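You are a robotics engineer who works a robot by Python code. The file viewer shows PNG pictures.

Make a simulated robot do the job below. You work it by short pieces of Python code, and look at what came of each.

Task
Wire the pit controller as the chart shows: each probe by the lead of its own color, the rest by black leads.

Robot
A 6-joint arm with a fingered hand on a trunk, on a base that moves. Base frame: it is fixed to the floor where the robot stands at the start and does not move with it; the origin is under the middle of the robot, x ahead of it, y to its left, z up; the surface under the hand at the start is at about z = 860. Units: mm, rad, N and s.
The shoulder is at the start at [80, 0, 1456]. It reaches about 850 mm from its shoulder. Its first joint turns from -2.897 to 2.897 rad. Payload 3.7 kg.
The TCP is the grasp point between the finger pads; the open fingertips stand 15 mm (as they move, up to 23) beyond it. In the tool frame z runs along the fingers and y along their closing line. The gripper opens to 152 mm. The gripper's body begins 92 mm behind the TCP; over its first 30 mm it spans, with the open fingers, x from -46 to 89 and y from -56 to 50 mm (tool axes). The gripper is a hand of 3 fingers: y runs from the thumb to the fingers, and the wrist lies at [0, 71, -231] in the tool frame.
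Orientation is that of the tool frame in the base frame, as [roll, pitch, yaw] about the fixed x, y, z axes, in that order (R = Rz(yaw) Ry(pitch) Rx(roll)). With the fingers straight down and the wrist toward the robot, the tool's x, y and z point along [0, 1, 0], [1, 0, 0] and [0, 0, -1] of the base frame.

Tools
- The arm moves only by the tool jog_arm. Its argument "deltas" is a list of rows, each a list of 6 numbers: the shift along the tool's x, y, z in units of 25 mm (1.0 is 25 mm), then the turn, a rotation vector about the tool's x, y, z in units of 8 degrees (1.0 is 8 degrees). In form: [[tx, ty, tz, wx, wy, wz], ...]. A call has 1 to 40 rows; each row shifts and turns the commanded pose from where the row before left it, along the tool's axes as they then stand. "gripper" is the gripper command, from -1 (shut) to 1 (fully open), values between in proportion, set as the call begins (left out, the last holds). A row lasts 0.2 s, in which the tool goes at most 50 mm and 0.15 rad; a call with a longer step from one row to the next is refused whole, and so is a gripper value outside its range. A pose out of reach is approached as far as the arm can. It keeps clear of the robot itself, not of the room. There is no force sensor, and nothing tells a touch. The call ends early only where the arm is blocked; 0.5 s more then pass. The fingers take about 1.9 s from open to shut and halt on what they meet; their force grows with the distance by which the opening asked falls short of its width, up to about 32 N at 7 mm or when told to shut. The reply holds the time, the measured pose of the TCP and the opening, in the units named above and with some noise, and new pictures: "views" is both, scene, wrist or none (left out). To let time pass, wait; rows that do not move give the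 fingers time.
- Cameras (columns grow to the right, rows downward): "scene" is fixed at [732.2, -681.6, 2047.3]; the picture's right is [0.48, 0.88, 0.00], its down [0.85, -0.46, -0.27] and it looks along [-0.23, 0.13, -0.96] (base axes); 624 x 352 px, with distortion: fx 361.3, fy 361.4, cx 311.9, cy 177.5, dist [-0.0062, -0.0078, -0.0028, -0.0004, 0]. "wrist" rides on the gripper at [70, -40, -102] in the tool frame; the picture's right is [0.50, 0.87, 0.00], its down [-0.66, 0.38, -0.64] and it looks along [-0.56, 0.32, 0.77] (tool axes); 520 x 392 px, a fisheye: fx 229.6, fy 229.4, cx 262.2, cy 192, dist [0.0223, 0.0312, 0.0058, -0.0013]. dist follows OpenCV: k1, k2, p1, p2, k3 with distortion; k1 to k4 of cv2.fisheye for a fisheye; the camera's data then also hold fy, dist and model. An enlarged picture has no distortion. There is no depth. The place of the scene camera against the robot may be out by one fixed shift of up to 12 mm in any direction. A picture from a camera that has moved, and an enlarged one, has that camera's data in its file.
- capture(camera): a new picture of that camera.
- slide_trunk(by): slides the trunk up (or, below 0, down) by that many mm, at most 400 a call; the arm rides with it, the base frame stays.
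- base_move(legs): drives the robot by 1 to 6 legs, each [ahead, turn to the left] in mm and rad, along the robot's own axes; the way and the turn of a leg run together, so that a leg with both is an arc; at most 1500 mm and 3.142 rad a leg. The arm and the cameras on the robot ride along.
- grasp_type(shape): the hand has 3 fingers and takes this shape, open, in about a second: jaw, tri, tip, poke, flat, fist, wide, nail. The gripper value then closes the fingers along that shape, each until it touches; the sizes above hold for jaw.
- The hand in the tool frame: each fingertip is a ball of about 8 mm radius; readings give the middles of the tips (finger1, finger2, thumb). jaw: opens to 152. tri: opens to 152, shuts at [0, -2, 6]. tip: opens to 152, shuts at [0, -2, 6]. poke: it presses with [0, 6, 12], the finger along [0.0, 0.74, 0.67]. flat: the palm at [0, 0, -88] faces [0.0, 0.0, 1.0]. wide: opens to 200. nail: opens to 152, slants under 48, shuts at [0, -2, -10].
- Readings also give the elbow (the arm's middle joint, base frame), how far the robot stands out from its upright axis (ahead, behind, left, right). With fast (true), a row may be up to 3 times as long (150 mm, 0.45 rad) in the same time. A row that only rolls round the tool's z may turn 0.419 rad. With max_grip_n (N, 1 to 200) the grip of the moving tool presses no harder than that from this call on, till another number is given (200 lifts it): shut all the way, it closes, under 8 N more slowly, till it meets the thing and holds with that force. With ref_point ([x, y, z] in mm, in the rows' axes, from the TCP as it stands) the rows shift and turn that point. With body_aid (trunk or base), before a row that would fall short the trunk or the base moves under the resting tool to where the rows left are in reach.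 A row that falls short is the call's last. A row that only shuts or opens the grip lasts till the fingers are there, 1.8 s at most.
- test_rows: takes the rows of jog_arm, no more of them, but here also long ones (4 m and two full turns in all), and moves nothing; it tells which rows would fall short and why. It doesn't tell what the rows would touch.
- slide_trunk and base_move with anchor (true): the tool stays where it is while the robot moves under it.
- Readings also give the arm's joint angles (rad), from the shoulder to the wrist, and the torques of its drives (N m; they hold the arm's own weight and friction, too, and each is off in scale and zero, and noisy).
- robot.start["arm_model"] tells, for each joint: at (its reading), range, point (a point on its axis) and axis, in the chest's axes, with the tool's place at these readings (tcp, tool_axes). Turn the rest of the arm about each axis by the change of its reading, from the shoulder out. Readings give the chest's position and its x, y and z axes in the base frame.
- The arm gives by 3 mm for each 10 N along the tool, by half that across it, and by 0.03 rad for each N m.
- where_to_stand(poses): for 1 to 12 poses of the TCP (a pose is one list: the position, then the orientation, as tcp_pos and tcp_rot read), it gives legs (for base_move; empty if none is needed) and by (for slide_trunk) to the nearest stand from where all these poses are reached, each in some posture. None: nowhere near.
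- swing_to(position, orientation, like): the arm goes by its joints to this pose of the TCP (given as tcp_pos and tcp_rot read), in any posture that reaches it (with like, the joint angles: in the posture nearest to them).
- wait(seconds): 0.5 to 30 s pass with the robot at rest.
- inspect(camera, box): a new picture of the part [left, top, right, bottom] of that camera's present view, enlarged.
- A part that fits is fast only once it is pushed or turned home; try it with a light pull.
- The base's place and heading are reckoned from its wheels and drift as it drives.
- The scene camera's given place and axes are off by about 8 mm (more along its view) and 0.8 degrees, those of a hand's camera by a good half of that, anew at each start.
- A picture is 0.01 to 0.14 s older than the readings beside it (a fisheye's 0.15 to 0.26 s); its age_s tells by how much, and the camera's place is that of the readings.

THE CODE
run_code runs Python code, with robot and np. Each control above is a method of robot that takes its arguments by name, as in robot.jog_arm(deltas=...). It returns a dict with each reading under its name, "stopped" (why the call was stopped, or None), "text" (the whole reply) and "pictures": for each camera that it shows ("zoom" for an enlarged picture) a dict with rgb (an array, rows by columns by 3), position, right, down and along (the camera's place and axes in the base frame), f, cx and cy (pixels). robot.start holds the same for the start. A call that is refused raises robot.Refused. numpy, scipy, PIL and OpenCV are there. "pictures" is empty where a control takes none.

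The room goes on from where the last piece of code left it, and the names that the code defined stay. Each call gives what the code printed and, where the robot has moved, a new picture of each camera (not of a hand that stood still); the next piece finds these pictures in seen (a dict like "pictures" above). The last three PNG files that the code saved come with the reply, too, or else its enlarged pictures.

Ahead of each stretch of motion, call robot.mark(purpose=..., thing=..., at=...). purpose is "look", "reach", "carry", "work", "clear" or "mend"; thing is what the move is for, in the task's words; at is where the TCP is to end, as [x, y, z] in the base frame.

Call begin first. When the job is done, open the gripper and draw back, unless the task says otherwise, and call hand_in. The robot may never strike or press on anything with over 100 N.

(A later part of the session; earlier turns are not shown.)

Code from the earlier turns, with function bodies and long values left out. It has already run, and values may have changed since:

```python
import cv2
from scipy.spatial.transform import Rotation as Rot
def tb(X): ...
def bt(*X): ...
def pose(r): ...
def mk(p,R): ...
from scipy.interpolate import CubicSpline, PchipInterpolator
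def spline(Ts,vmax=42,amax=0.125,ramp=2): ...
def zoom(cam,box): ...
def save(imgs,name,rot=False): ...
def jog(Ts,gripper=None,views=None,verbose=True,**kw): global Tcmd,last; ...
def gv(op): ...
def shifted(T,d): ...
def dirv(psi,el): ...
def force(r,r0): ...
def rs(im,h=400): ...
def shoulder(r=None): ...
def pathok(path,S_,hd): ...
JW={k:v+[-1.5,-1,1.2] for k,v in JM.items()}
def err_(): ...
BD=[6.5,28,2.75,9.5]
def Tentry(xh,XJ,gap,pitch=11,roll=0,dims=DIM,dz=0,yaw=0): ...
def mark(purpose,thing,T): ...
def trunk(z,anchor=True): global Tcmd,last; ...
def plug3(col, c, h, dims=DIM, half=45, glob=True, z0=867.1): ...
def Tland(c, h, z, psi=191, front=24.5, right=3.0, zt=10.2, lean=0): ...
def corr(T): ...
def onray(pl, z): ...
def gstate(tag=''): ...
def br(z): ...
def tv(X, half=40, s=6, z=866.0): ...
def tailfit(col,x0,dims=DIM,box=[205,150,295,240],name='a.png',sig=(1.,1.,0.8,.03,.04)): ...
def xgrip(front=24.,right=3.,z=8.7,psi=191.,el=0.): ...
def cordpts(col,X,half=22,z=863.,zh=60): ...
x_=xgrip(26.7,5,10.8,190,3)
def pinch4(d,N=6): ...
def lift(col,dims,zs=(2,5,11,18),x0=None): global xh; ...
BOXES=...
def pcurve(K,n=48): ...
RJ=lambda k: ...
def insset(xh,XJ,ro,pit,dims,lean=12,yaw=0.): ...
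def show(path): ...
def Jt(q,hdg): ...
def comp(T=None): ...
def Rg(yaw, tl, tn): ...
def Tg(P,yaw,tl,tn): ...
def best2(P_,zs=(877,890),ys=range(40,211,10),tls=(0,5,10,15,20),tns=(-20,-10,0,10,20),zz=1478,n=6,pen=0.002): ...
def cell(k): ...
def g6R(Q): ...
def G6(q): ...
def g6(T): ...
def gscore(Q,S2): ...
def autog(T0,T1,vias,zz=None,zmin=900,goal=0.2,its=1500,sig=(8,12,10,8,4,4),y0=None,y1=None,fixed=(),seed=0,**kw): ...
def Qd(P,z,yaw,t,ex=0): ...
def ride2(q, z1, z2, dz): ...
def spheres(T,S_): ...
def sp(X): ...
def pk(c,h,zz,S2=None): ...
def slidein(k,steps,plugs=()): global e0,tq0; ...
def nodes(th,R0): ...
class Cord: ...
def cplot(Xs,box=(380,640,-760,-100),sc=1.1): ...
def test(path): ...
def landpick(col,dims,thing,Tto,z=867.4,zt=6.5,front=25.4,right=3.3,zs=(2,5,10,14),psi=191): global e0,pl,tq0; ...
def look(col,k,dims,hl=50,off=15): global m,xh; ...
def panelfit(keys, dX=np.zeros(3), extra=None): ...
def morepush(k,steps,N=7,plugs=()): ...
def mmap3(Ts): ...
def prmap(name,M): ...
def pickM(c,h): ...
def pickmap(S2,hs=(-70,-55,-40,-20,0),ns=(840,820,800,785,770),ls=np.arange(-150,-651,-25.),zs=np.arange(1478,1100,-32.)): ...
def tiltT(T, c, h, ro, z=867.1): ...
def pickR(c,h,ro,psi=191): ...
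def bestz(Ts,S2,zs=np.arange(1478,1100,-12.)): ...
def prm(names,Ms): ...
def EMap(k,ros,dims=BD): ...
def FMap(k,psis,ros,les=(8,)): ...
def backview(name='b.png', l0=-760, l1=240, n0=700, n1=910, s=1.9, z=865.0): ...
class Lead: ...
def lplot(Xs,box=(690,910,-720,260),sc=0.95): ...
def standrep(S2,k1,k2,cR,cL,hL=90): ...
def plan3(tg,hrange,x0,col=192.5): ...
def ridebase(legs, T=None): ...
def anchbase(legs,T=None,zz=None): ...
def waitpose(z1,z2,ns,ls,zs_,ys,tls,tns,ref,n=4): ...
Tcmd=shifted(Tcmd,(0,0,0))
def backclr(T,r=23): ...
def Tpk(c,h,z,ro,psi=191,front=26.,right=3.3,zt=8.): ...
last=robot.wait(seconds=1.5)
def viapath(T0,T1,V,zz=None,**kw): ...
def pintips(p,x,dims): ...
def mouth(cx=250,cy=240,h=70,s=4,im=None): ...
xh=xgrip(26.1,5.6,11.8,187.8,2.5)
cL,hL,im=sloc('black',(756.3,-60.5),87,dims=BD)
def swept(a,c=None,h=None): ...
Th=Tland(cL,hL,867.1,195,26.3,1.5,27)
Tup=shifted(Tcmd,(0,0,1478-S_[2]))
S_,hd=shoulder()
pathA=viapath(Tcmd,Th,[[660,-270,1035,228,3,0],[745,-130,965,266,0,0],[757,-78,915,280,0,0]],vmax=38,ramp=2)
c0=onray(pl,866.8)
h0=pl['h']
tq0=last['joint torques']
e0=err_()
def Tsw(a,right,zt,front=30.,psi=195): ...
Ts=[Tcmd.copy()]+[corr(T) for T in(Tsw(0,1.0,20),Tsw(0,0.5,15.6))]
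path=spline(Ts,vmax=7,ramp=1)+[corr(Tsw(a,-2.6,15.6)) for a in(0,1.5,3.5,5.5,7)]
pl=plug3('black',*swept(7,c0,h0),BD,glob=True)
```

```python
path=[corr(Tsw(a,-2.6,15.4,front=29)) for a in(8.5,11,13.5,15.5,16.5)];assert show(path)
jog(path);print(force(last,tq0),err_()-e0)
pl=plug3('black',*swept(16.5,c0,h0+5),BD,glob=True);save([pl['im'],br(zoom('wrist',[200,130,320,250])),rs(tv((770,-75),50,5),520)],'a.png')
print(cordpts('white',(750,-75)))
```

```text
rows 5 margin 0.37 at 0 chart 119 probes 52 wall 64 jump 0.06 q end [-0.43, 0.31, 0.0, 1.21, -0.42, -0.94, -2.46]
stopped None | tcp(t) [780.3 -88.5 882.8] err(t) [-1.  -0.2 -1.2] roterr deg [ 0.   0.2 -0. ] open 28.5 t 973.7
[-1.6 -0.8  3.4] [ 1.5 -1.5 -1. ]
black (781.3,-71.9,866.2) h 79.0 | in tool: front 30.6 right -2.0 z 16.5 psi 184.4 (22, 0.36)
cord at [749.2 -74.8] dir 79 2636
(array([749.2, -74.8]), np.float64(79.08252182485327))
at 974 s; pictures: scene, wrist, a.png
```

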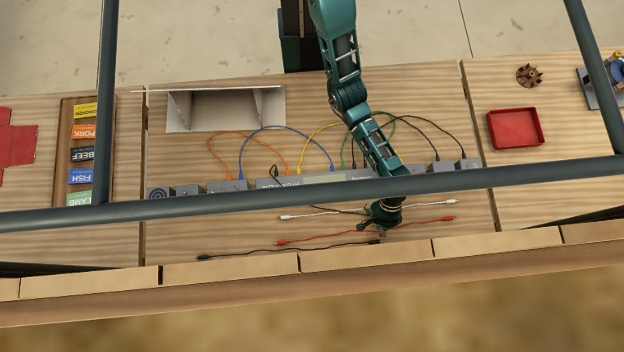

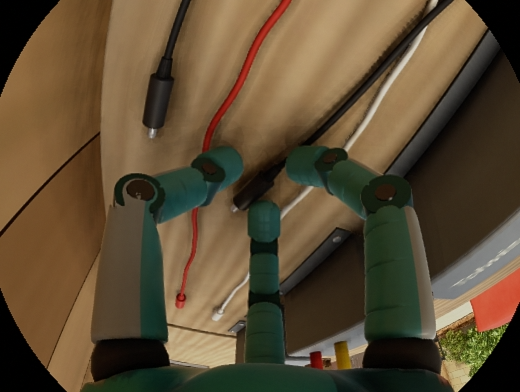

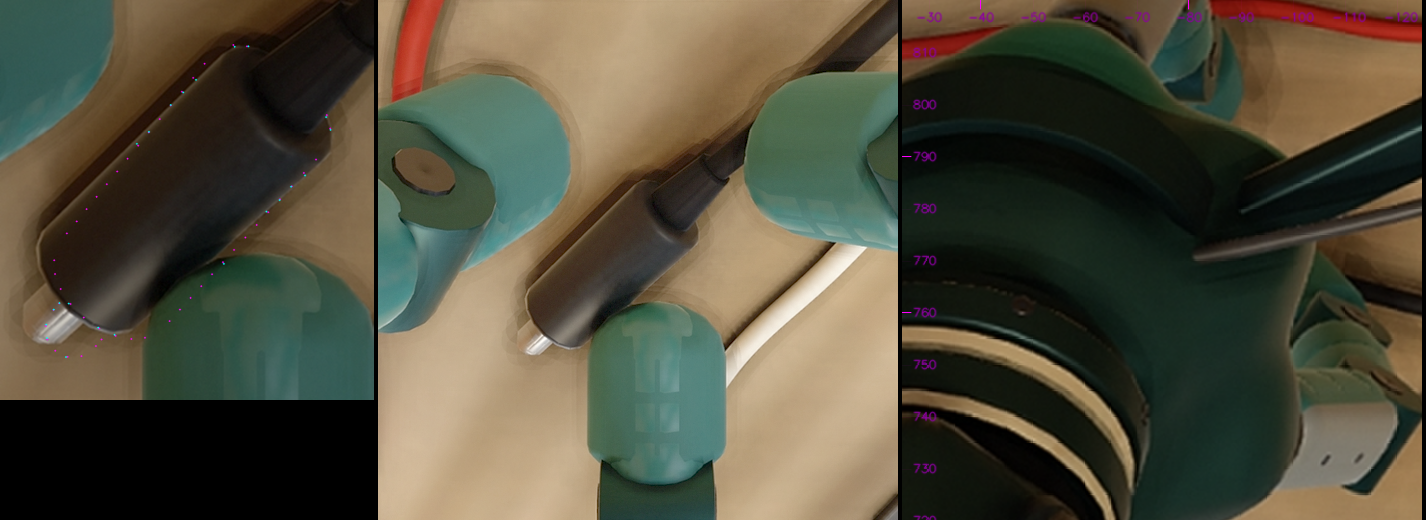

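```python
ims=[]
for h_ in(73,76):
    p_=plug3('black',(782.5,-71.5),h_,BD,glob=False,z0=866.5);ims.append(p_['im'])
    if h_==73: pl=p_
save(ims,'a.png')
```

```text
black (781.9,-71.5,865.6) h 73.2 | in tool: front 30.8 right -3.3 z 17.1 psi 190.2 (45, 0.45)
black (781.9,-71.6,865.7) h 73.2 | in tool: front 30.7 right -3.2 z 17.1 psi 190.2 (47, 0.45)
at 974 s; pictures: a.png
```

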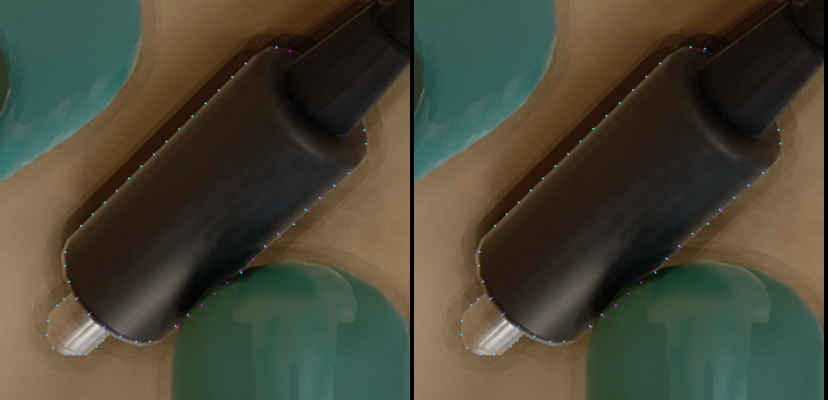

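```python
c1=onray(pl,866.0)
Tl=corr(Tland(c1,pl['h'],866.0,191,26.3,3.5,7.2))
path=[shifted(mk((Tcmd[:3,3]+shifted(Tl,(0,0,9.5))[:3,3])/2,Tl[:3,:3]),(0,0,0)),shifted(Tl,(0,0,8)),shifted(Tl,(0,0,4)),shifted(Tl,(0,0,1)),Tl];assert show(path)
jog(path);print(force(last,tq0),err_()-e0)
pl=plug3('black',c1,pl['h'],BD,glob=False,z0=866.3);save([pl['im'],br(zoom('wrist',[200,130,320,250]))],'a.png')
```

```text
rows 5 margin 0.54 at 0 chart 127 probes 40 wall 66 jump 0.02 q end [-0.45, 0.3, 0.0, 1.18, -0.44, -0.9, -2.43]
stopped None | tcp(t) [774.4 -81.6 875.6] err(t) [-1.7  0.8  1.2] roterr deg [-0.1  0.1  0. ] open 28.5 t 975.1
[-0.4 -0.6 -1.5] [ 0.8 -0.6  1.4]
black (779.3,-70.7,869.5) h 74.6 | in tool: front 25.8 right 1.8 z 6.0 psi 189.6 (22, 0.55)
at 975 s; pictures: scene, wrist, a.png
```

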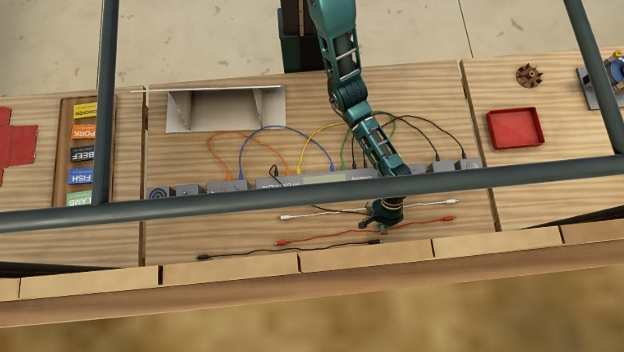

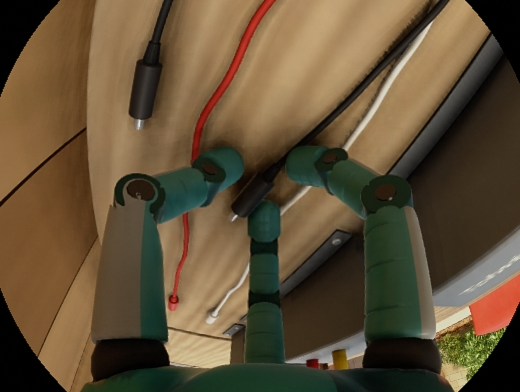

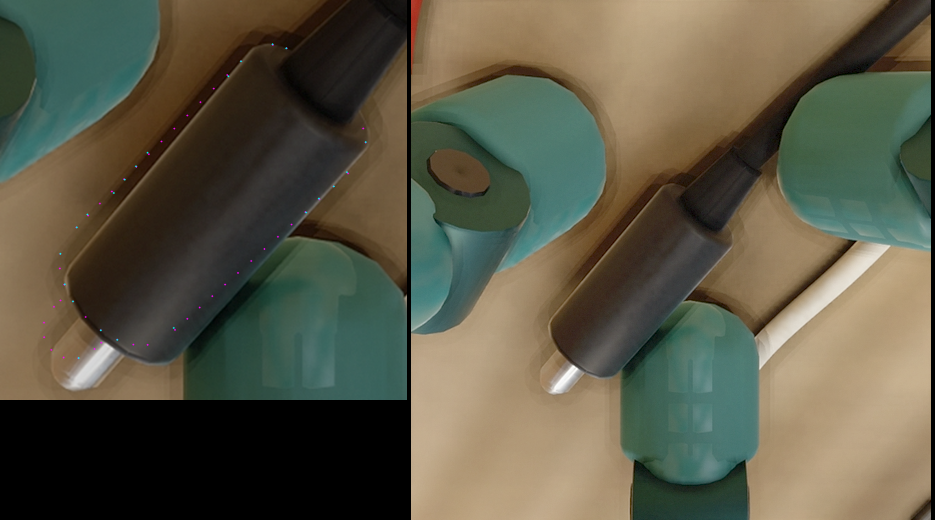

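```python
ims=[]
for c_,h_ in(((777.5,-69),82),((776.5,-68.5),79)):
    p_=plug3('black',c_,h_,BD,glob=False,z0=866.5);ims.append(p_['im'])
pl=p_;save(ims,'a.png')
```

```text
black (777.1,-69.3,865.7) h 78.9 | in tool: front 26.7 right 0.3 z 9.9 psi 185.3 (27, 0.14)
black (777.7,-69.2,867.2) h 78.7 | in tool: front 26.9 right 0.8 z 8.4 psi 185.5 (27, 0.21)
at 975 s; pictures: a.png
```

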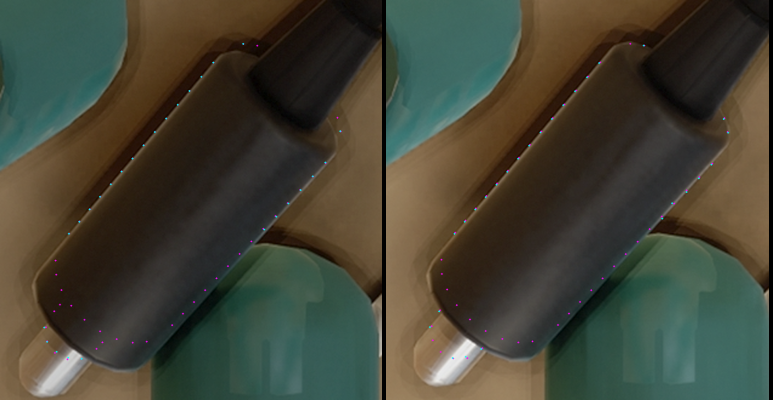

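```python
ims=[]
for c_,h_,g in(((777.8,-66.5),79,False),((777.5,-67),79,True)):
    p_=plug3('black',c_,h_,BD,glob=g,z0=866.8);ims.append(p_['im'])
    if not g: pl=p_
save(ims,'a.png')
```

```text
black (778.5,-68.8,868.9) h 79.2 | in tool: front 27.4 right 1.6 z 6.7 psi 185.0 (31, 0.36)
black (776.8,-65.9,866.0) h 85.3 | in tool: front 29.9 right 1.1 z 9.6 psi 178.9 (21, 0.64)
at 975 s; pictures: a.png
```

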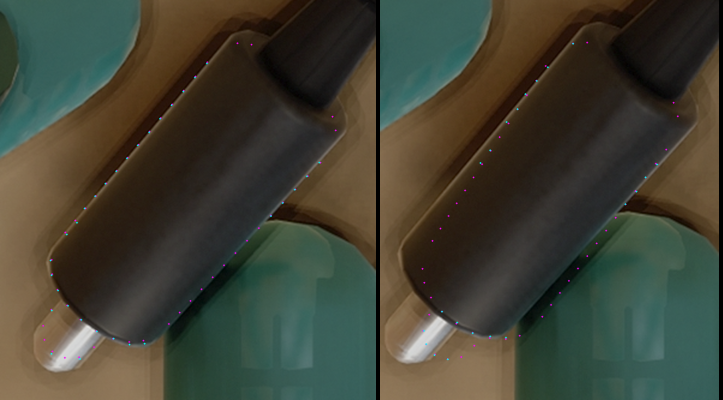

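```python
gstate()
for el in(-4,-10):
    xg=tailfit('black',xgrip(27.5,1.2,8+el*0.35,185,el),BD,name='a.png',sig=(1.5,1.5,1.5,.04,.08),box=[205,150,305,250])
```

```text
open 28.5 tips [[20.2, 10.6, 5.4], [-19.8, 11.1, 6.2], [0.4, -22.0, 6.0]] d23 38.8 z 875.6 err 1.2
front 27.3 right 0.3 z 5.4 psi 188.8 el -9.9 (40, 0.4) tip [-36.2  -5.9   3.7]
front 25.9 right 1.1 z 3.8 psi 188.7 el -8.9 (43, 0.19) tip [-34.7  -6.4   2.4]
at 975 s; pictures: a.png
```

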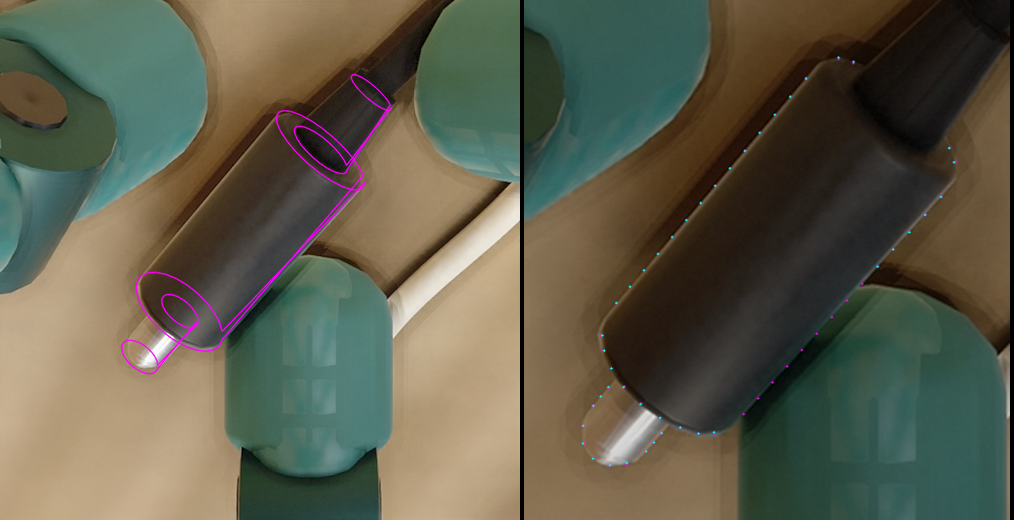

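```python
Tm=pose(last);f2w=tb(Tm[:3,:3]@np.array(last['fingertips'][1])+Tm[:3,3]);a_=dirv(np.radians(75),0);l_=np.array([-a_[1],a_[0],0])
def yawabout(T,P,deg):
    Rr=Rot.from_rotvec(np.radians(deg)*np.array([0,0,1.])).as_matrix();Pb=bt(*P);return mk(Pb+Rr@(T[:3,3]-Pb),Rr@T[:3,:3])
T0=Tcmd.copy();T1=shifted(yawabout(T0,f2w,-6),l_*1.5)
path=[shifted(T0,(0,0,4)),shifted(T0,(0,0,6.5)),shifted(T1,(0,0,6.5)),shifted(T1,(0,0,4)),shifted(T1,(0,0,1)),shifted(T1,(0,0,-0.3))];assert show(path)
jog(path);print(force(last,tq0),err_()-e0);gstate()
xg=tailfit('black',xgrip(27,2.5,8.5,183,0),BD,name='a.png',sig=(2,2,1.5,.06,.06),box=[205,150,305,250])
```

```text
rows 6 margin 0.57 at 1 chart 128 probes 36 wall 69 jump 0.14 q end [-0.47, 0.31, 0.0, 1.16, -0.51, -0.95, -2.28]
stopped None | tcp(t) [772.6 -83.3 875.6] err(t) [ 0.3 -0.2  1.5] roterr deg [0.  0.  0.1] open 30.0 t 976.5
[ 0.5 -0.4 -2.9] [ 2.7 -1.6  1.7]
 open 30.0 tips [[19.4, 10.7, 6.3], [-19.8, 11.1, 6.2], [0.4, -22.2, 5.7]] d23 39.0 z 875.6 err 1.5
front 28.6 right 4.1 z 8.7 psi 182.0 el 1.3 (38, 0.03) tip [-37.9  -5.5   8.9]
at 977 s; pictures: scene, wrist, a.png
```

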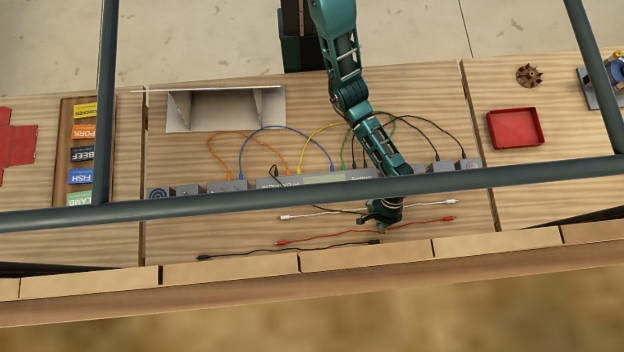

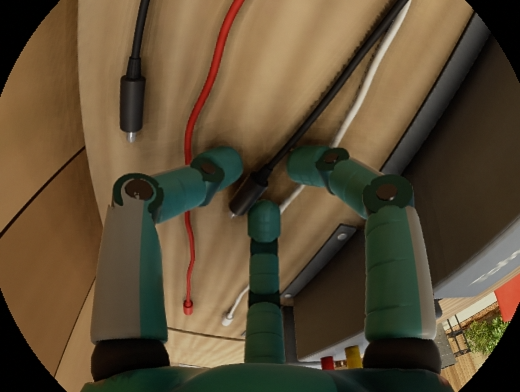

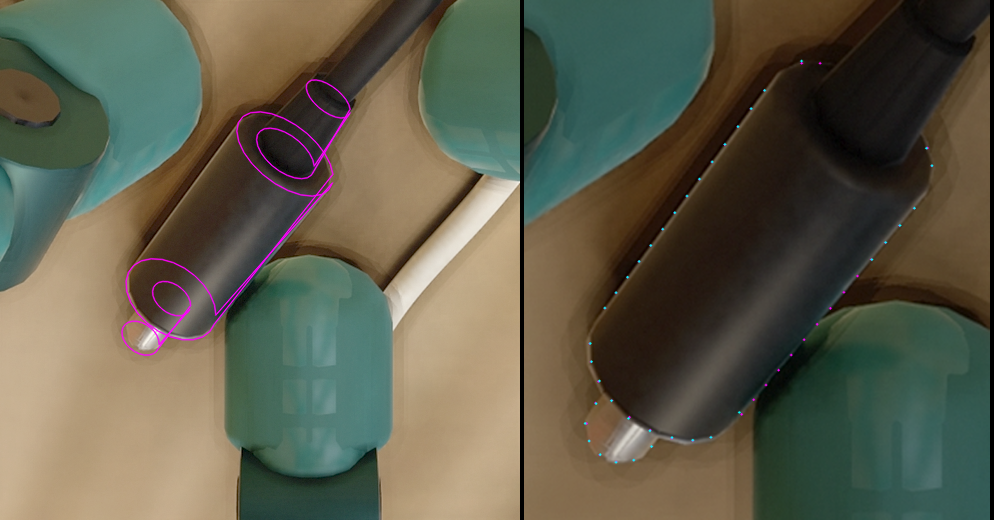

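```python
Tm=pose(last);aw=tb(Tm[:3,:3]@dirv(xg[3],0));cw_=tb(Tm[:3,:3]@xg[:3]+Tm[:3,3])-14*aw
T0=Tcmd.copy();T1=shifted(yawabout(T0,cw_,4),aw*[1,1,0]*2.8)
path=[shifted(T0,(0,0,3)),shifted(T1,(0,0,3.5)),shifted(T1,(0,0,3)),shifted(T1,(0,0,-0.4))];assert show(path)
jog(path);print(force(last,tq0),err_()-e0);gstate()
xg=tailfit('black',xgrip(26.2,3.3,8.7,186,1),BD,name='a.png',sig=(2,2,1.5,.06,.06),box=[205,150,305,250])
```

```text
rows 4 margin 0.63 at 1 chart 130 probes 37 wall 74 jump 0.09 q end [-0.46, 0.31, 0.0, 1.16, -0.47, -0.92, -2.37]
stopped None | tcp(t) [772.2 -78.9 875.7] err(t) [-1.7  2.   2. ] roterr deg [ 0.1  0.  -0.1] open 30.0 t 977.7
[-0.3 -0.8 -1.9] [0.8 0.6 2.2]
 open 30.0 tips [[20.1, 12.6, 5.7], [-19.8, 11.1, 6.2], [0.4, -22.2, 5.7]] d23 39.0 z 875.7 err 2.0
front 25.5 right 3.2 z 8.7 psi 185.8 el 1.5 (37, 0.18) tip [-34.5  -6.7   9. ]
at 978 s; pictures: scene, wrist, a.png
```

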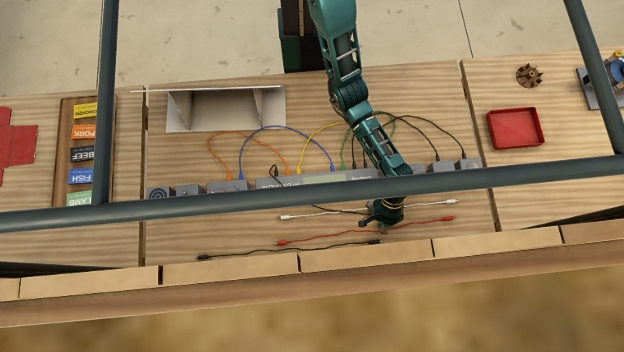

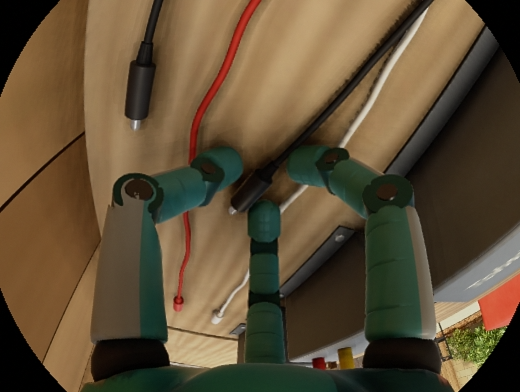

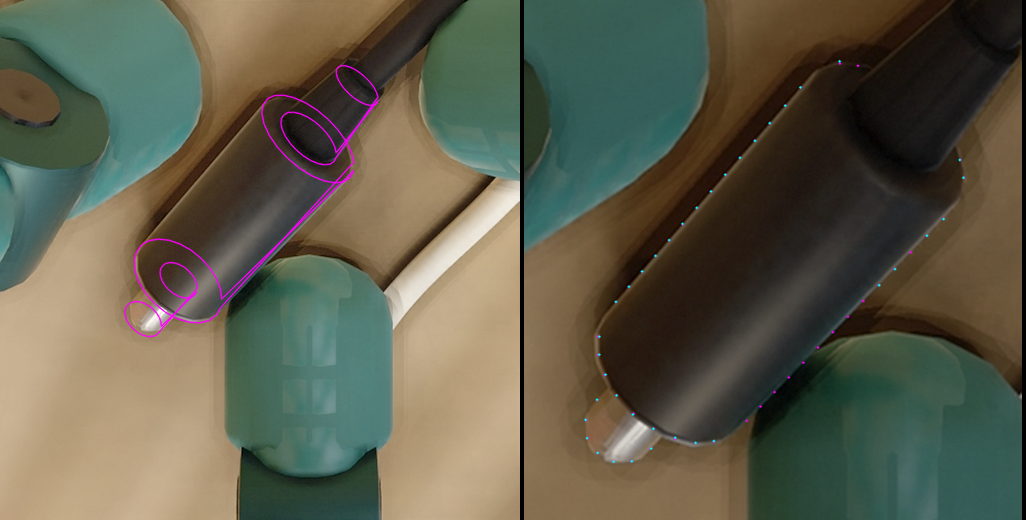

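```python
pinch4(-aw*[1,1,0]*0.8+[0,0,0.0]);XJ=RJ('Dbox')+[0,0,1];mark('carry','black lead for DAMPER, left plug',Tentry(x_,XJ,0,4,18,BD));lift('black',BD,zs=(2,5,10,15),x0=xgrip(26.0,5,10.5,188,2))
```

```text
shut open 19.5 tips [[10.1, 5.5, 2.8], [-11.5, 6.5, 4.0], [-0.1, -16.4, 5.1]] d23 25.6 z 873.5 err -0.2
[-1.3 -1.3 -0.5]
rows 4 margin 0.60 at 3 chart 127 probes 39 wall 74 jump 0.02 q end [-0.46, 0.29, 0.0, 1.24, -0.45, -0.97, -2.41]
up open 18.7 tips [[8.6, 4.8, 2.1], [-7.9, 5.5, 3.0], [-0.1, -16.4, 5.1]] d23 23.3 z 887.6 err -1.1
front 25.4 right 5.5 z 10.9 psi 186.3 el 3.2 (19, 0.26) tip [-34.1  -9.3  11.4]
at 980 s; pictures: scene, wrist, b.png, a.png
```

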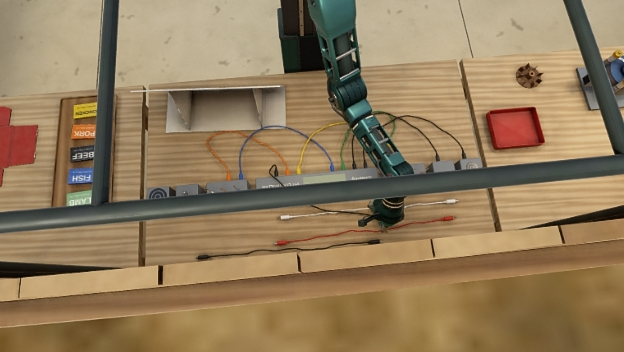

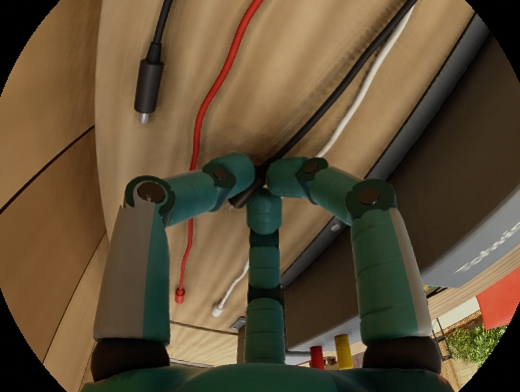

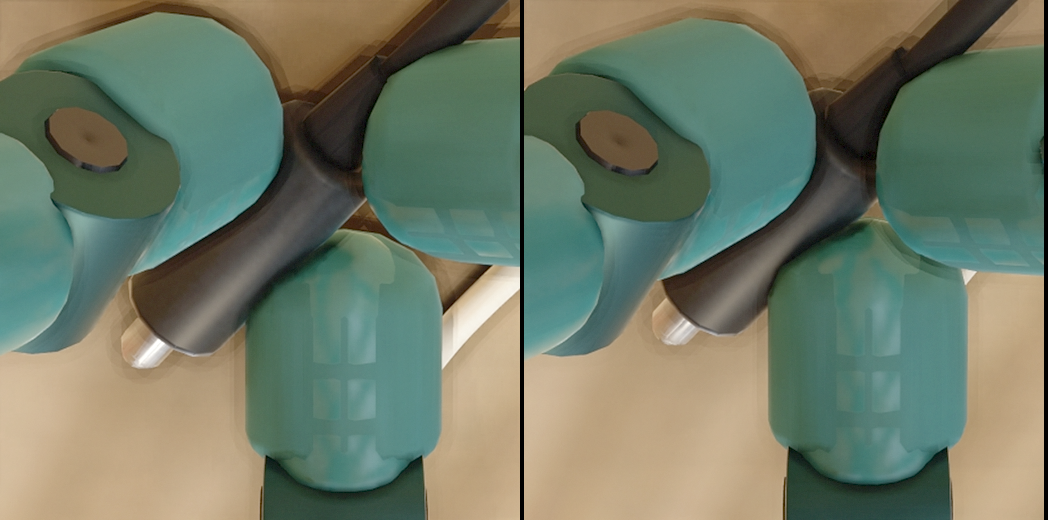

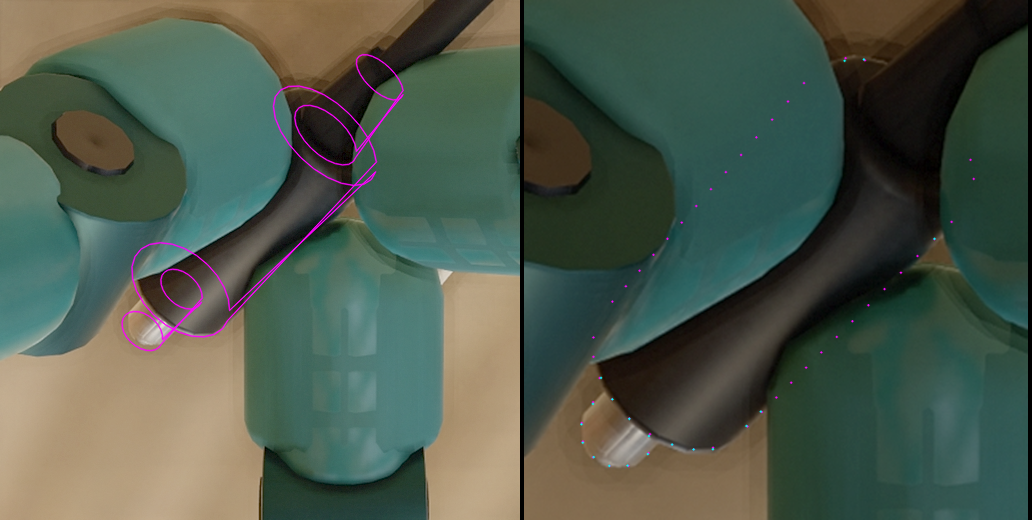

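```python
from scipy.linalg import solve as _solve
class Rope:
    # node 0,1 clamped in a jack; last node hangs on the held plug's neck (free hinge)
    def __init__(s,pts,L=512.,N=48,w=1.4e-6,mu=0.7,plugs=(),clampend=False):
        pts=np.array(pts,float);u=np.r_[0,np.cumsum(np.linalg.norm(np.diff(pts,axis=0),axis=1))];s.ds=L/N
        s.X=PchipInterpolator(u,pts)(np.linspace(0,u[-1],N+1));s.X=np.r_[[s.X[0]+[s.ds,0,0]],s.X];s.w,s.mu,s.plugs=w,mu,plugs;n=N+2;s.Nf=np.zeros(n);s.nr=np.tile([0,0,1.],(n,1))
        D=np.diff(np.eye(n),2,axis=0);s.KB=np.kron(D.T@D,np.eye(3))/s.ds**3;s.D1=np.diff(np.eye(n),axis=0)
    def sdf(s,X):
        d=X[:,2]-860.6;g=np.tile([0,0,1.],(len(X),1))
        for l0,l1,n0,n1 in BOXES:
            c=np.array([(n0+n1)/2,(l0+l1)/2,836.]);h=np.array([(n1-n0)/2,(l1-l0)/2,100.])-4;q=np.abs(X-c)-h;o=np.maximum(q,0);no=np.linalg.norm(o,axis=1);dd=no+np.minimum(q.max(1),0)-4
            gg=np.where(no[:,None]>0,o/np.maximum(no,1e-9)[:,None],np.eye(3)[q.argmax(1)])*np.sign(X-c);k=dd<d;d=np.where(k,dd,d);g[k]=gg[k]
        for A,B_,r in s.plugs:
            A,B_=np.array(A,float),np.array(B_,float);t=np.clip((X-A)@(B_-A)/((B_-A)@(B_-A)),0,1);v=X-A-t[:,None]*(B_-A);nv=np.linalg.norm(v,axis=1)+1e-9;k=nv-r<d;d=np.where(k,nv-r,d);g[k]=(v/nv[:,None])[k]
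        return d-1.75,g
    def step(s,P,its=12,adir=None):
        X0=s.X.copy();X=s.X.copy();X[-1]=P;n=len(X);fx=[0,1,n-1]
        if adir is not None: X[-2]=P-adir*s.ds;fx.append(n-2)
        fr=np.array([3*i+j for i in range(n) if i not in fx for j in range(3)]);ks=0.02;kc=1e-3;vis=2e-7
        for it in range(its):
            e=np.diff(X,axis=0);l=np.linalg.norm(e,axis=1);t=e/l[:,None];G=(s.KB@X.ravel()).reshape(n,3);G[:,2]+=s.w*s.ds;T=ks*(l-s.ds);G+=s.D1.T@(T[:,None]*t)
            Hs=ks*t[:,:,None]*t[:,None,:]+(np.maximum(T,0)/l)[:,None,None]*(np.eye(3)-t[:,:,None]*t[:,None,:])
            H=s.KB.copy().reshape(n,3,n,3);i=np.arange(n-1);H[i,:,i,:]+=Hs;H[i+1,:,i+1,:]+=Hs;H[i,:,i+1,:]-=Hs;H[i+1,:,i,:]-=Hs
            d,g=s.sdf(X);act=d<0.15;Nn=kc*np.maximum(-d,0);G-=Nn[:,None]*g;Pt=np.eye(3)-g[:,:,None]*g[:,None,:];u=np.einsum('nij,nj->ni',Pt,X-X0);s.Nf=0.6*s.Nf+0.4*np.minimum(Nn,3e-3)
            c=s.mu*s.Nf/np.sqrt((u**2).sum(1)+0.15**2);G+=c[:,None]*u+vis*(X-X0);j=np.arange(n);H[j,:,j,:]+=(kc*act)[:,None,None]*g[:,:,None]*g[:,None,:]+c[:,None,None]*Pt+(vis+2e-6)*np.eye(3)
            dx=-_solve(H.reshape(3*n,3*n)[np.ix_(fr,fr)],G.ravel()[fr],assume_a='pos');dx*=min(1,1.5/np.abs(dx).max());X.ravel()[fr]+=dx
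        s.X=X;return X
    def run(s,W,dsw=4.,keep=4,rest=25):
        W=np.r_[[s.X[-1]],np.array(W,float)];u=np.r_[0,np.cumsum(np.linalg.norm(np.diff(W,axis=0),axis=1)+1e-6)];f=PchipInterpolator(u,W);us=np.linspace(0,u[-1],int(u[-1]/dsw)+2)[1:];out=[]
        for i,x in enumerate(us):
            s.step(f(x))
            if (i+1)%(len(us)//keep+1)==0: out.append(s.X.copy())
        for i in range(rest): s.step(W[-1])
        return out+[s.X.copy()]
def rplot(Xs,box=(380,830,-830,80),sc=0.68):
    im=np.full((int((box[1]-box[0])*sc),int((box[3]-box[2])*sc),3),238,np.uint8);px=lambda P:np.c_[(box[3]-P[:,1])*sc,(box[1]-P[:,0])*sc].astype(np.int32)
    for l0,l1,n0,n1 in BOXES: a,b=px(np.array([[n0,l0],[n1,l1]]));cv2.rectangle(im,tuple(map(int,a)),tuple(map(int,b)),(190,190,200),-1)
    for k in JW: a,b=px(np.array([RJ(k)[:2],RJ(k)[:2]-[28,0]]));cv2.line(im,tuple(map(int,a)),tuple(map(int,b)),(200,200,160),5)
    for X,c_ in zip(Xs[::-1],[(0,0,0),(220,0,0),(0,150,0),(0,0,230),(200,120,0),(150,150,150)]): cv2.polylines(im,[px(X)],False,c_,2 if c_==(0,0,0) else 1,cv2.LINE_AA)
    return im
def plugcaps(keys): return [(RJ(k)+[0,0,.5],RJ(k)+[-30,0,.5],6.5) for k in keys]+[((654,l_,936),(654,l_,1030),5) for l_ in(-529,-567,-604)]
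import copy,time as _t
t0_=_t.time();print(BOXES)
Tm=pose(last);neck=lambda T,x:tb(T[:3,:3]@(x[:3]-dirv(*x[3:5])*38)+T[:3,3]);print(neck(Tm,xh))
R0=Rope([(587,-409,901),(572,-412,897),(566,-423,893),(585,-432,895),(607,-428,918),(617,-412,939),(690,-335,939),(738,-260,875),(748,-200,863),(755,-150,866),neck(Tm,xh)],L=505,plugs=plugcaps(['D','j6','j5','j2','j1','P','A','blue','orange']))
for i in range(15): R0.step(neck(Tm,xh))
print(_t.time()-t0_,R0.X[::4].round(0).tolist());save([rplot([R0.X])],'a.png')
```

```text
[(-472.5, -74.5, 621.323, 689.323), (-642.5, -490.5, 622.412, 690.412), (-737.5, -654.5, 622.9155, 690.9155), (-837.5, -747.5, 622.31, 690.31), (-47.5, 92.5, 621.315, 689.315), (112.5, 197.5, 620.8925, 688.8925), (202.5, 287.5, 621.3225, 689.3225)]
[775.6 -94.5 878.9]
0.26526355743408203 [[598.0, -409.0, 901.0], [560.0, -396.0, 909.0], [558.0, -364.0, 932.0], [590.0, -344.0, 948.0], [632.0, -341.0, 951.0], [673.0, -339.0, 942.0], [706.0, -327.0, 921.0], [728.0, -301.0, 896.0], [741.0, -266.0, 876.0], [749.0, -227.0, 865.0], [756.0, -185.0, 862.0], [764.0, -144.0, 866.0], [773.0, -104.0, 876.0]]
at 980 s; pictures: a.png
```

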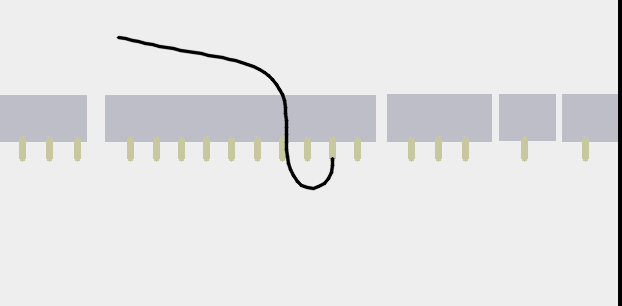

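```python
INIT=[(587,-409,901),(572,-412,895),(568,-424,890),(587,-433,893),(607,-428,917),(620,-413,938),(690,-335,938),(738,-260,875),(748,-200,863),(755,-150,866),neck(Tm,xh)]
caps=plugcaps(['D','j6','j5','j2','j1','P','A','blue','orange'])
ims=[];RS=[]
for w,mu,L in((4e-6,0.35,492),(8e-6,0.4,492),(4e-6,0.8,492)):
    R0=Rope(INIT,L=L,w=w,mu=mu,plugs=caps);R0.Nf[:]=w*10;R0.Nf[8:11]=4e-4
    for i in range(20): R0.step(neck(Tm,xh))
    print(R0.X[:16:2].round(0).tolist());ims.append(rplot([R0.X]));RS.append(R0)
save(ims,'a.png')
save([tv((640,-380),130,3.2,z=920)],'b.png')
```

```text
[[597.0, -409.0, 901.0], [577.0, -406.0, 901.0], [562.0, -394.0, 901.0], [556.0, -374.0, 905.0], [561.0, -356.0, 911.0], [575.0, -342.0, 918.0], [592.0, -335.0, 926.0], [611.0, -332.0, 933.0]]
[[597.0, -409.0, 901.0], [577.0, -406.0, 900.0], [564.0, -391.0, 900.0], [563.0, -372.0, 904.0], [574.0, -357.0, 912.0], [591.0, -349.0, 921.0], [609.0, -348.0, 930.0], [629.0, -349.0, 937.0]]
[[597.0, -409.0, 901.0], [577.0, -407.0, 901.0], [561.0, -394.0, 902.0], [556.0, -375.0, 906.0], [562.0, -357.0, 913.0], [577.0, -346.0, 921.0], [595.0, -341.0, 929.0], [615.0, -340.0, 935.0]]
at 980 s; pictures: a.png, b.png
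```

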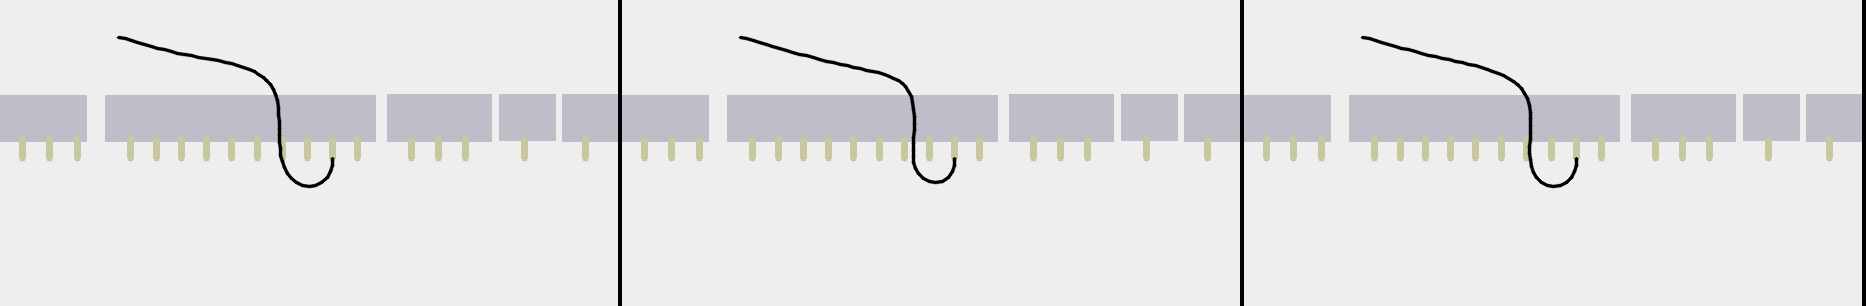

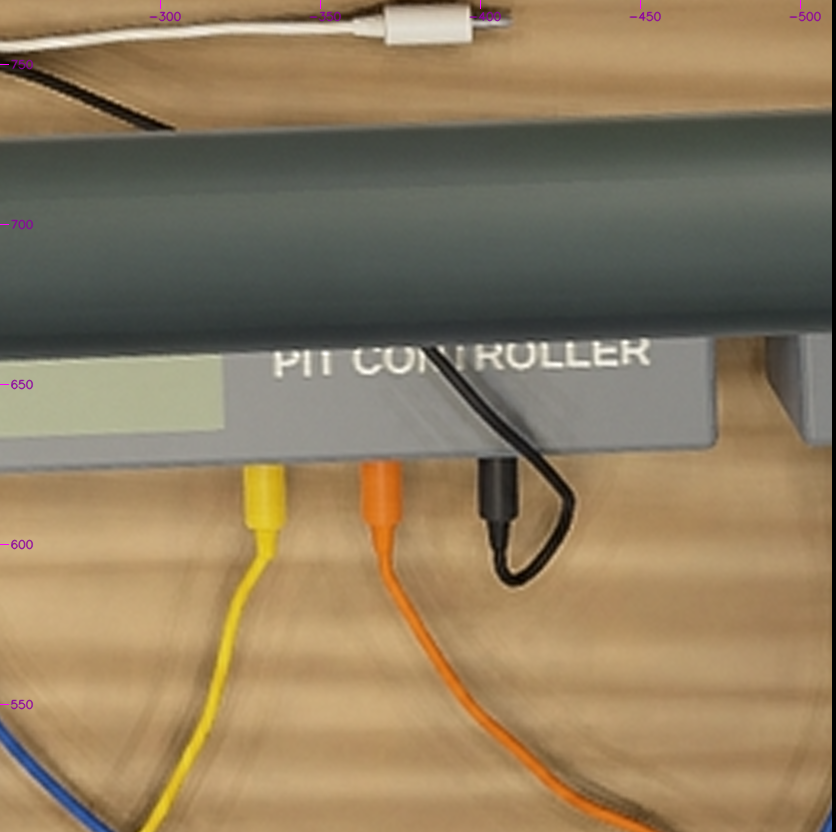

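```python
CW={'A':[(740,-200,965),(600,-380,975),(540,-520,965),(545,-650,930),(577,-690,901)],
'B':[(750,-115,965),(600,-140,975),(500,-200,970),(490,-380,970),(510,-560,955),(545,-670,925),(577,-690,901)],
'C':[(730,-140,1000),(580,-240,1100),(520,-420,1080),(530,-620,975),(560,-685,915),(577,-690,901)],
'D':[(750,-115,965),(620,-150,1000),(510,-230,1040),(495,-400,1030),(515,-580,970),(550,-675,925),(577,-690,901)]}
rows=[]
for nm,W in CW.items():
    ims=[]
    for R0 in RS[:2]:
        R1=copy.deepcopy(R0);out=R1.run(W,dsw=6);ims.append(rplot(out));print(nm,'max z',R1.X[:,2].max().round(),'max n',R1.X[:,0].max().round(),'min n',R1.X[:,0].min().round())
    rows.append(np.hstack(ims))
save([np.vstack(rows)],'a.png')
```

```text
A max z 901.0 max n 597.0 min n 525.0
A max z 901.0 max n 597.0 min n 527.0
B max z 901.0 max n 597.0 min n 425.0
B max z 901.0 max n 597.0 min n 461.0
C max z 901.0 max n 597.0 min n 426.0
C max z 901.0 max n 597.0 min n 517.0
D max z 901.0 max n 597.0 min n 425.0
D max z 901.0 max n 597.0 min n 464.0
at 980 s; pictures: a.png
```

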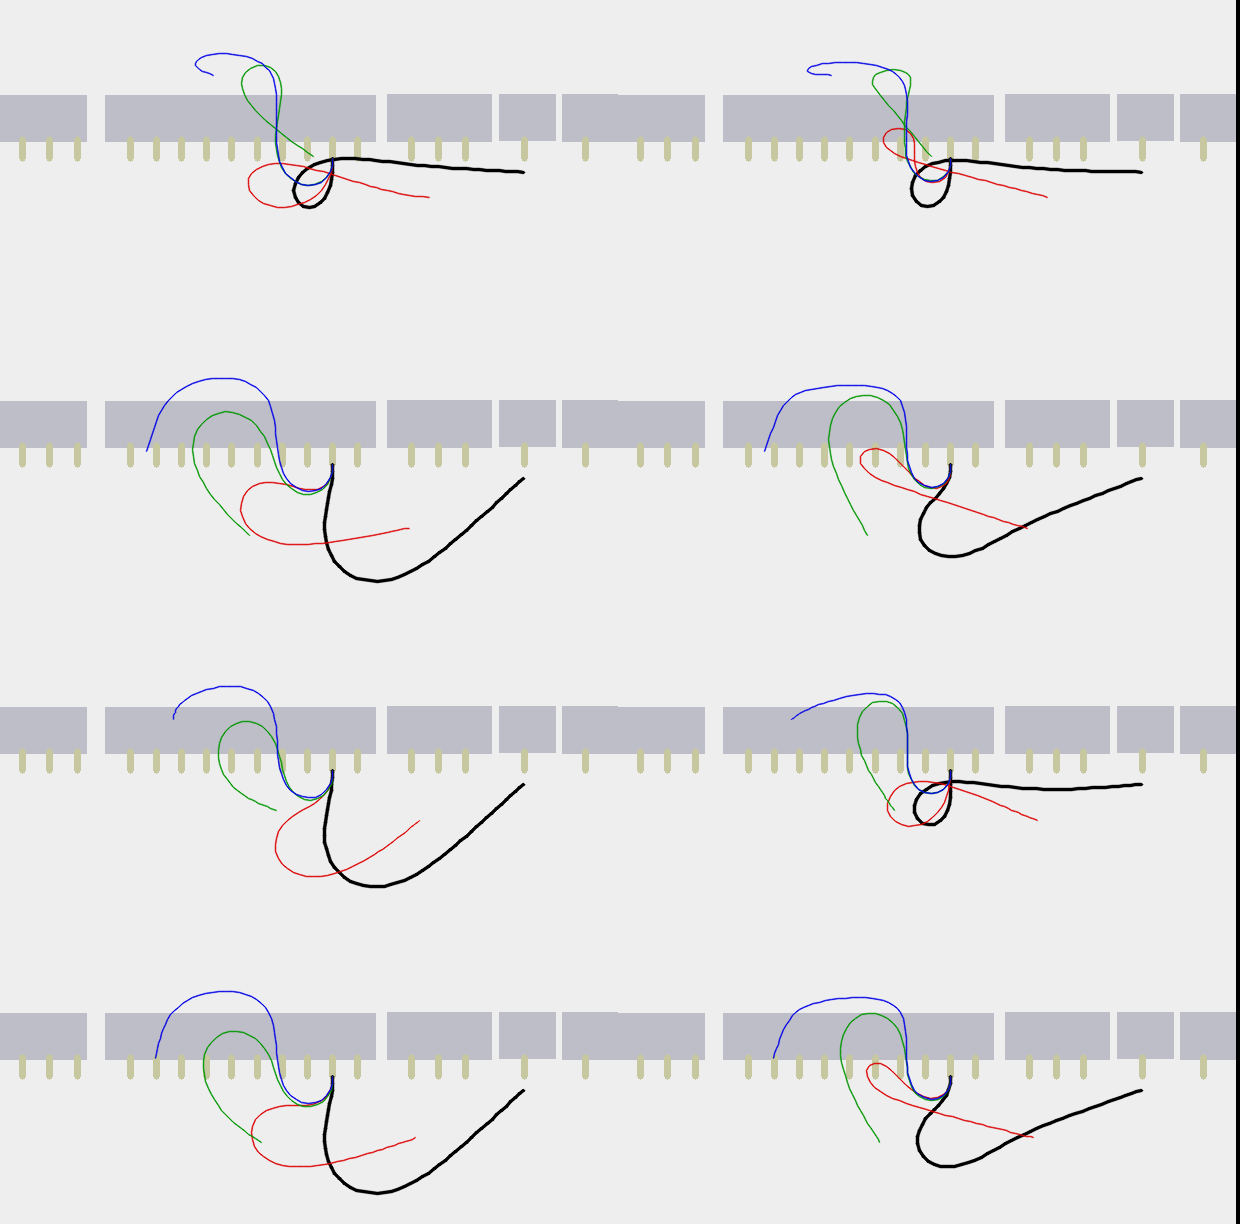

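```python
XJ=RJ('Dbox')+[0,0,1]
for ro in(13,15,17,19,21,23):
    Ts=insset(xh,XJ,ro,4.5,BD);m_,cc,cp,cw,q,j=pathok(Ts,S_,hd);print(ro,m_.round(2).tolist(),cc.round(0).tolist(),cp.round(0).tolist(),q[:,4].round(2).tolist(),q[:,5].round(2).tolist(),q[:,6].round(2).tolist())
RO=18;Tp=corr(Tentry(xh,XJ,9,4.5,RO,BD,yaw=0.3));print(g6(Tp).round(1))
V=[[755,-108,965,250,0,0],[630,-145,990,222,0,0],[530,-215,995,198,0,0],[515,-390,995,186,0,4],[535,-560,970,186,3,12],[560,-670,930,186,7,17]]
pathA=viapath(Tcmd,Tp,V,vmax=30,ramp=2)
m_,cc,cp,cw,q,j=pathok(pathA,S_,hd);print(m_.round(2).tolist(),cc.round(0).tolist(),q[:,1].round(2).tolist(),q[:,3].round(2).tolist(),q[:,6].round(2).tolist())
```

```text
13 [0.26, 0.28, 0.2] [15.0, 22.0, -1.0] [83.0, 76.0, 80.0] [-0.04, -0.05, 0.18] [-0.96, -0.94, -0.87] [-2.75, -2.72, -2.8]
15 [0.25, 0.27, 0.2] [23.0, 31.0, 7.0] [84.0, 77.0, 81.0] [-0.02, -0.03, 0.2] [-0.96, -0.94, -0.88] [-2.76, -2.73, -2.81]
17 [0.23, 0.26, 0.19] [33.0, 41.0, 14.0] [86.0, 79.0, 83.0] [0.0, -0.01, 0.22] [-0.96, -0.94, -0.89] [-2.77, -2.74, -2.81]
19 [0.22, 0.22, 0.18] [45.0, 55.0, 24.0] [87.0, 81.0, 84.0] [0.02, 0.01, 0.23] [-0.95, -0.92, -0.89] [-2.78, -2.75, -2.82]
21 [0.16, 0.07, 0.16] [60.0, 75.0, 35.0] [89.0, 82.0, 86.0] [0.04, 0.03, 0.25] [-0.92, -0.87, -0.88] [-2.79, -2.77, -2.84]
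23 [-0.08, -9.0, 0.14] [85.0, 96.0, 48.0] [91.0, 84.0, 87.0] [0.07, 0.06, 0.27] [-0.82, -0.78, -0.85] [-2.81, -2.79, -2.86]
[ 580.6 -688.5  910.3  186.9    7.8   18.1]
555556665544332211100........0000000011122221............121 min -0.55
box [39, 41, 48, 46, 33, 24, 18, 26, 39, 41, 46, 58, 68, 71, 74, 76, 78, 78, 79, 77, 73, 68, 62, 55, 48, 41, 34, 26, 16, 4, -2] margin -0.06 chart -34 probes 54 wall 75
[0.59, 0.58, 0.59, 0.64, 0.53, 0.42, 0.33, 0.24, 0.15, 0.07, 0.0, -0.05, -0.04, 0.02, 0.05, 0.04, 0.05, 0.09, 0.14, 0.2, 0.27, 0.35, 0.33, 0.3, 0.27, 0.25, 0.23, 0.22, 0.21, 0.21, 0.21] [126.0, 123.0, 118.0, 113.0, 105.0, 97.0, 90.0, 83.0, 76.0, 71.0, 68.0, 70.0, 80.0, 57.0, 36.0, 24.0, 23.0, 24.0, 25.0, 29.0, 22.0, 9.0, -5.0, -15.0, -14.0, -33.0, -31.0, -16.0, 6.0, 26.0, 39.0] [0.29, 0.27, 0.26, 0.23, 0.18, 0.12, 0.07, 0.01, -0.05, -0.11, -0.18, -0.24, -0.3, -0.35, -0.37, -0.38, -0.37, -0.33, -0.28, -0.22, -0.15, -0.07, 0.01, 0.09, 0.17, 0.25, 0.33, 0.43, 0.54, 0.62, 0.67] [1.3, 1.39, 1.52, 1.64, 1.74, 1.84, 1.93, 2.01, 2.09, 2.16, 2.22, 2.28, 2.33, 2.36, 2.38, 2.39, 2.38, 2.36, 2.33, 2.28, 2.21, 2.12, 2.01, 1.9, 1.77, 1.63, 1.46, 1.27, 1.03, 0.83, 0.72] [-2.42, -2.42, -2.41, -2.36, -2.28, -2.19, -2.12, -2.03, -1.95, -1.88, -1.8, -1.74, -1.73, -1.78, -1.86, -1.97, -2.1, -2.24, -2.36, -2.48, -2.56, -2.62, -2.67, -2.7, -2.73, -2.75, -2.77, -2.78, -2.79, -2.79, -2.79]
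at 980 s; pictures: none, as the robot has not moved
```

```python
def autov(T0,T1,vias,zz=None,goal=0.15,its=2500,wv=1.0,zmin=900,seed=0,sig=(8,12,10,8,4,4),extra=None):
    # as autog, but it keeps close to the given places and leaves the angles free
    S2=shoulder()[0].copy();S2[2]=S2[2] if zz is None else zz;rng=np.random.default_rng(seed);a,b=g6(T0),g6(T1)
    V=np.array(vias,float);V0=V.copy();ends=gscore([a],S2)[0],gscore([b],S2)[0];tt=np.linspace(0,1,60);gl=np.minimum(goal,np.minimum(ends[0]+tt*1.0,ends[1]+(1-tt)*1.0))
    def cost(V):
        Q,L=pcurve(np.r_[[a],V,[b]],60);s=gscore(Q,S2);d=np.maximum(gl-s,0)
        return L+3000*d.max()+6000*d.mean()+20*np.maximum(zmin-V[:,2],0).sum()+wv*np.abs((V-V0)[:,:3]*[1,0.5,0.6]).sum()+0.5*np.abs((V-V0)[:,4:]).sum()
    c=cost(V)
    for i in range(its):
        V2=V.copy();V2[rng.integers(len(V))]+=rng.normal(size=6)*np.array(sig)*rng.choice([0.25,0.6,1.3])*(rng.random(6)<0.6);c2=cost(V2)
        if c2<c: V,c=V2,c2
    print(V.round(0).tolist());return V
V=autov(Tcmd,Tp,[[755,-108,965,250,0,0],[630,-145,990,222,0,0],[530,-215,980,198,6,0],[520,-390,985,188,6,6],[540,-560,985,186,3,16],[562,-670,945,186,7,19]],wv=1.5)
pathA=viapath(Tcmd,Tp,V,vmax=30,ramp=2)
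```

```text
[[755.0, -108.0, 965.0, 251.0, -0.0, -0.0], [630.0, -144.0, 990.0, 236.0, -1.0, 0.0], [530.0, -216.0, 981.0, 221.0, -14.0, 7.0], [532.0, -391.0, 985.0, 191.0, -0.0, 7.0], [533.0, -577.0, 1047.0, 203.0, 37.0, 34.0], [561.0, -689.0, 950.0, 186.0, 17.0, 26.0]]
555566655433332221111111111111111112222111110.....0011111111 min 0.01
box [39, 41, 48, 45, 33, 17, 16, 30, 38, 35, 42, 56, 60, 59, 57, 57, 57, 58, 60, 67, 77, 75, 67, 65, 69, 71, 64, 64, 71, 54, 26, 8, 1, -2] margin 0.13 chart -4 probes 53 wall 76
at 980 s; pictures: none, as the robot has not moved
```

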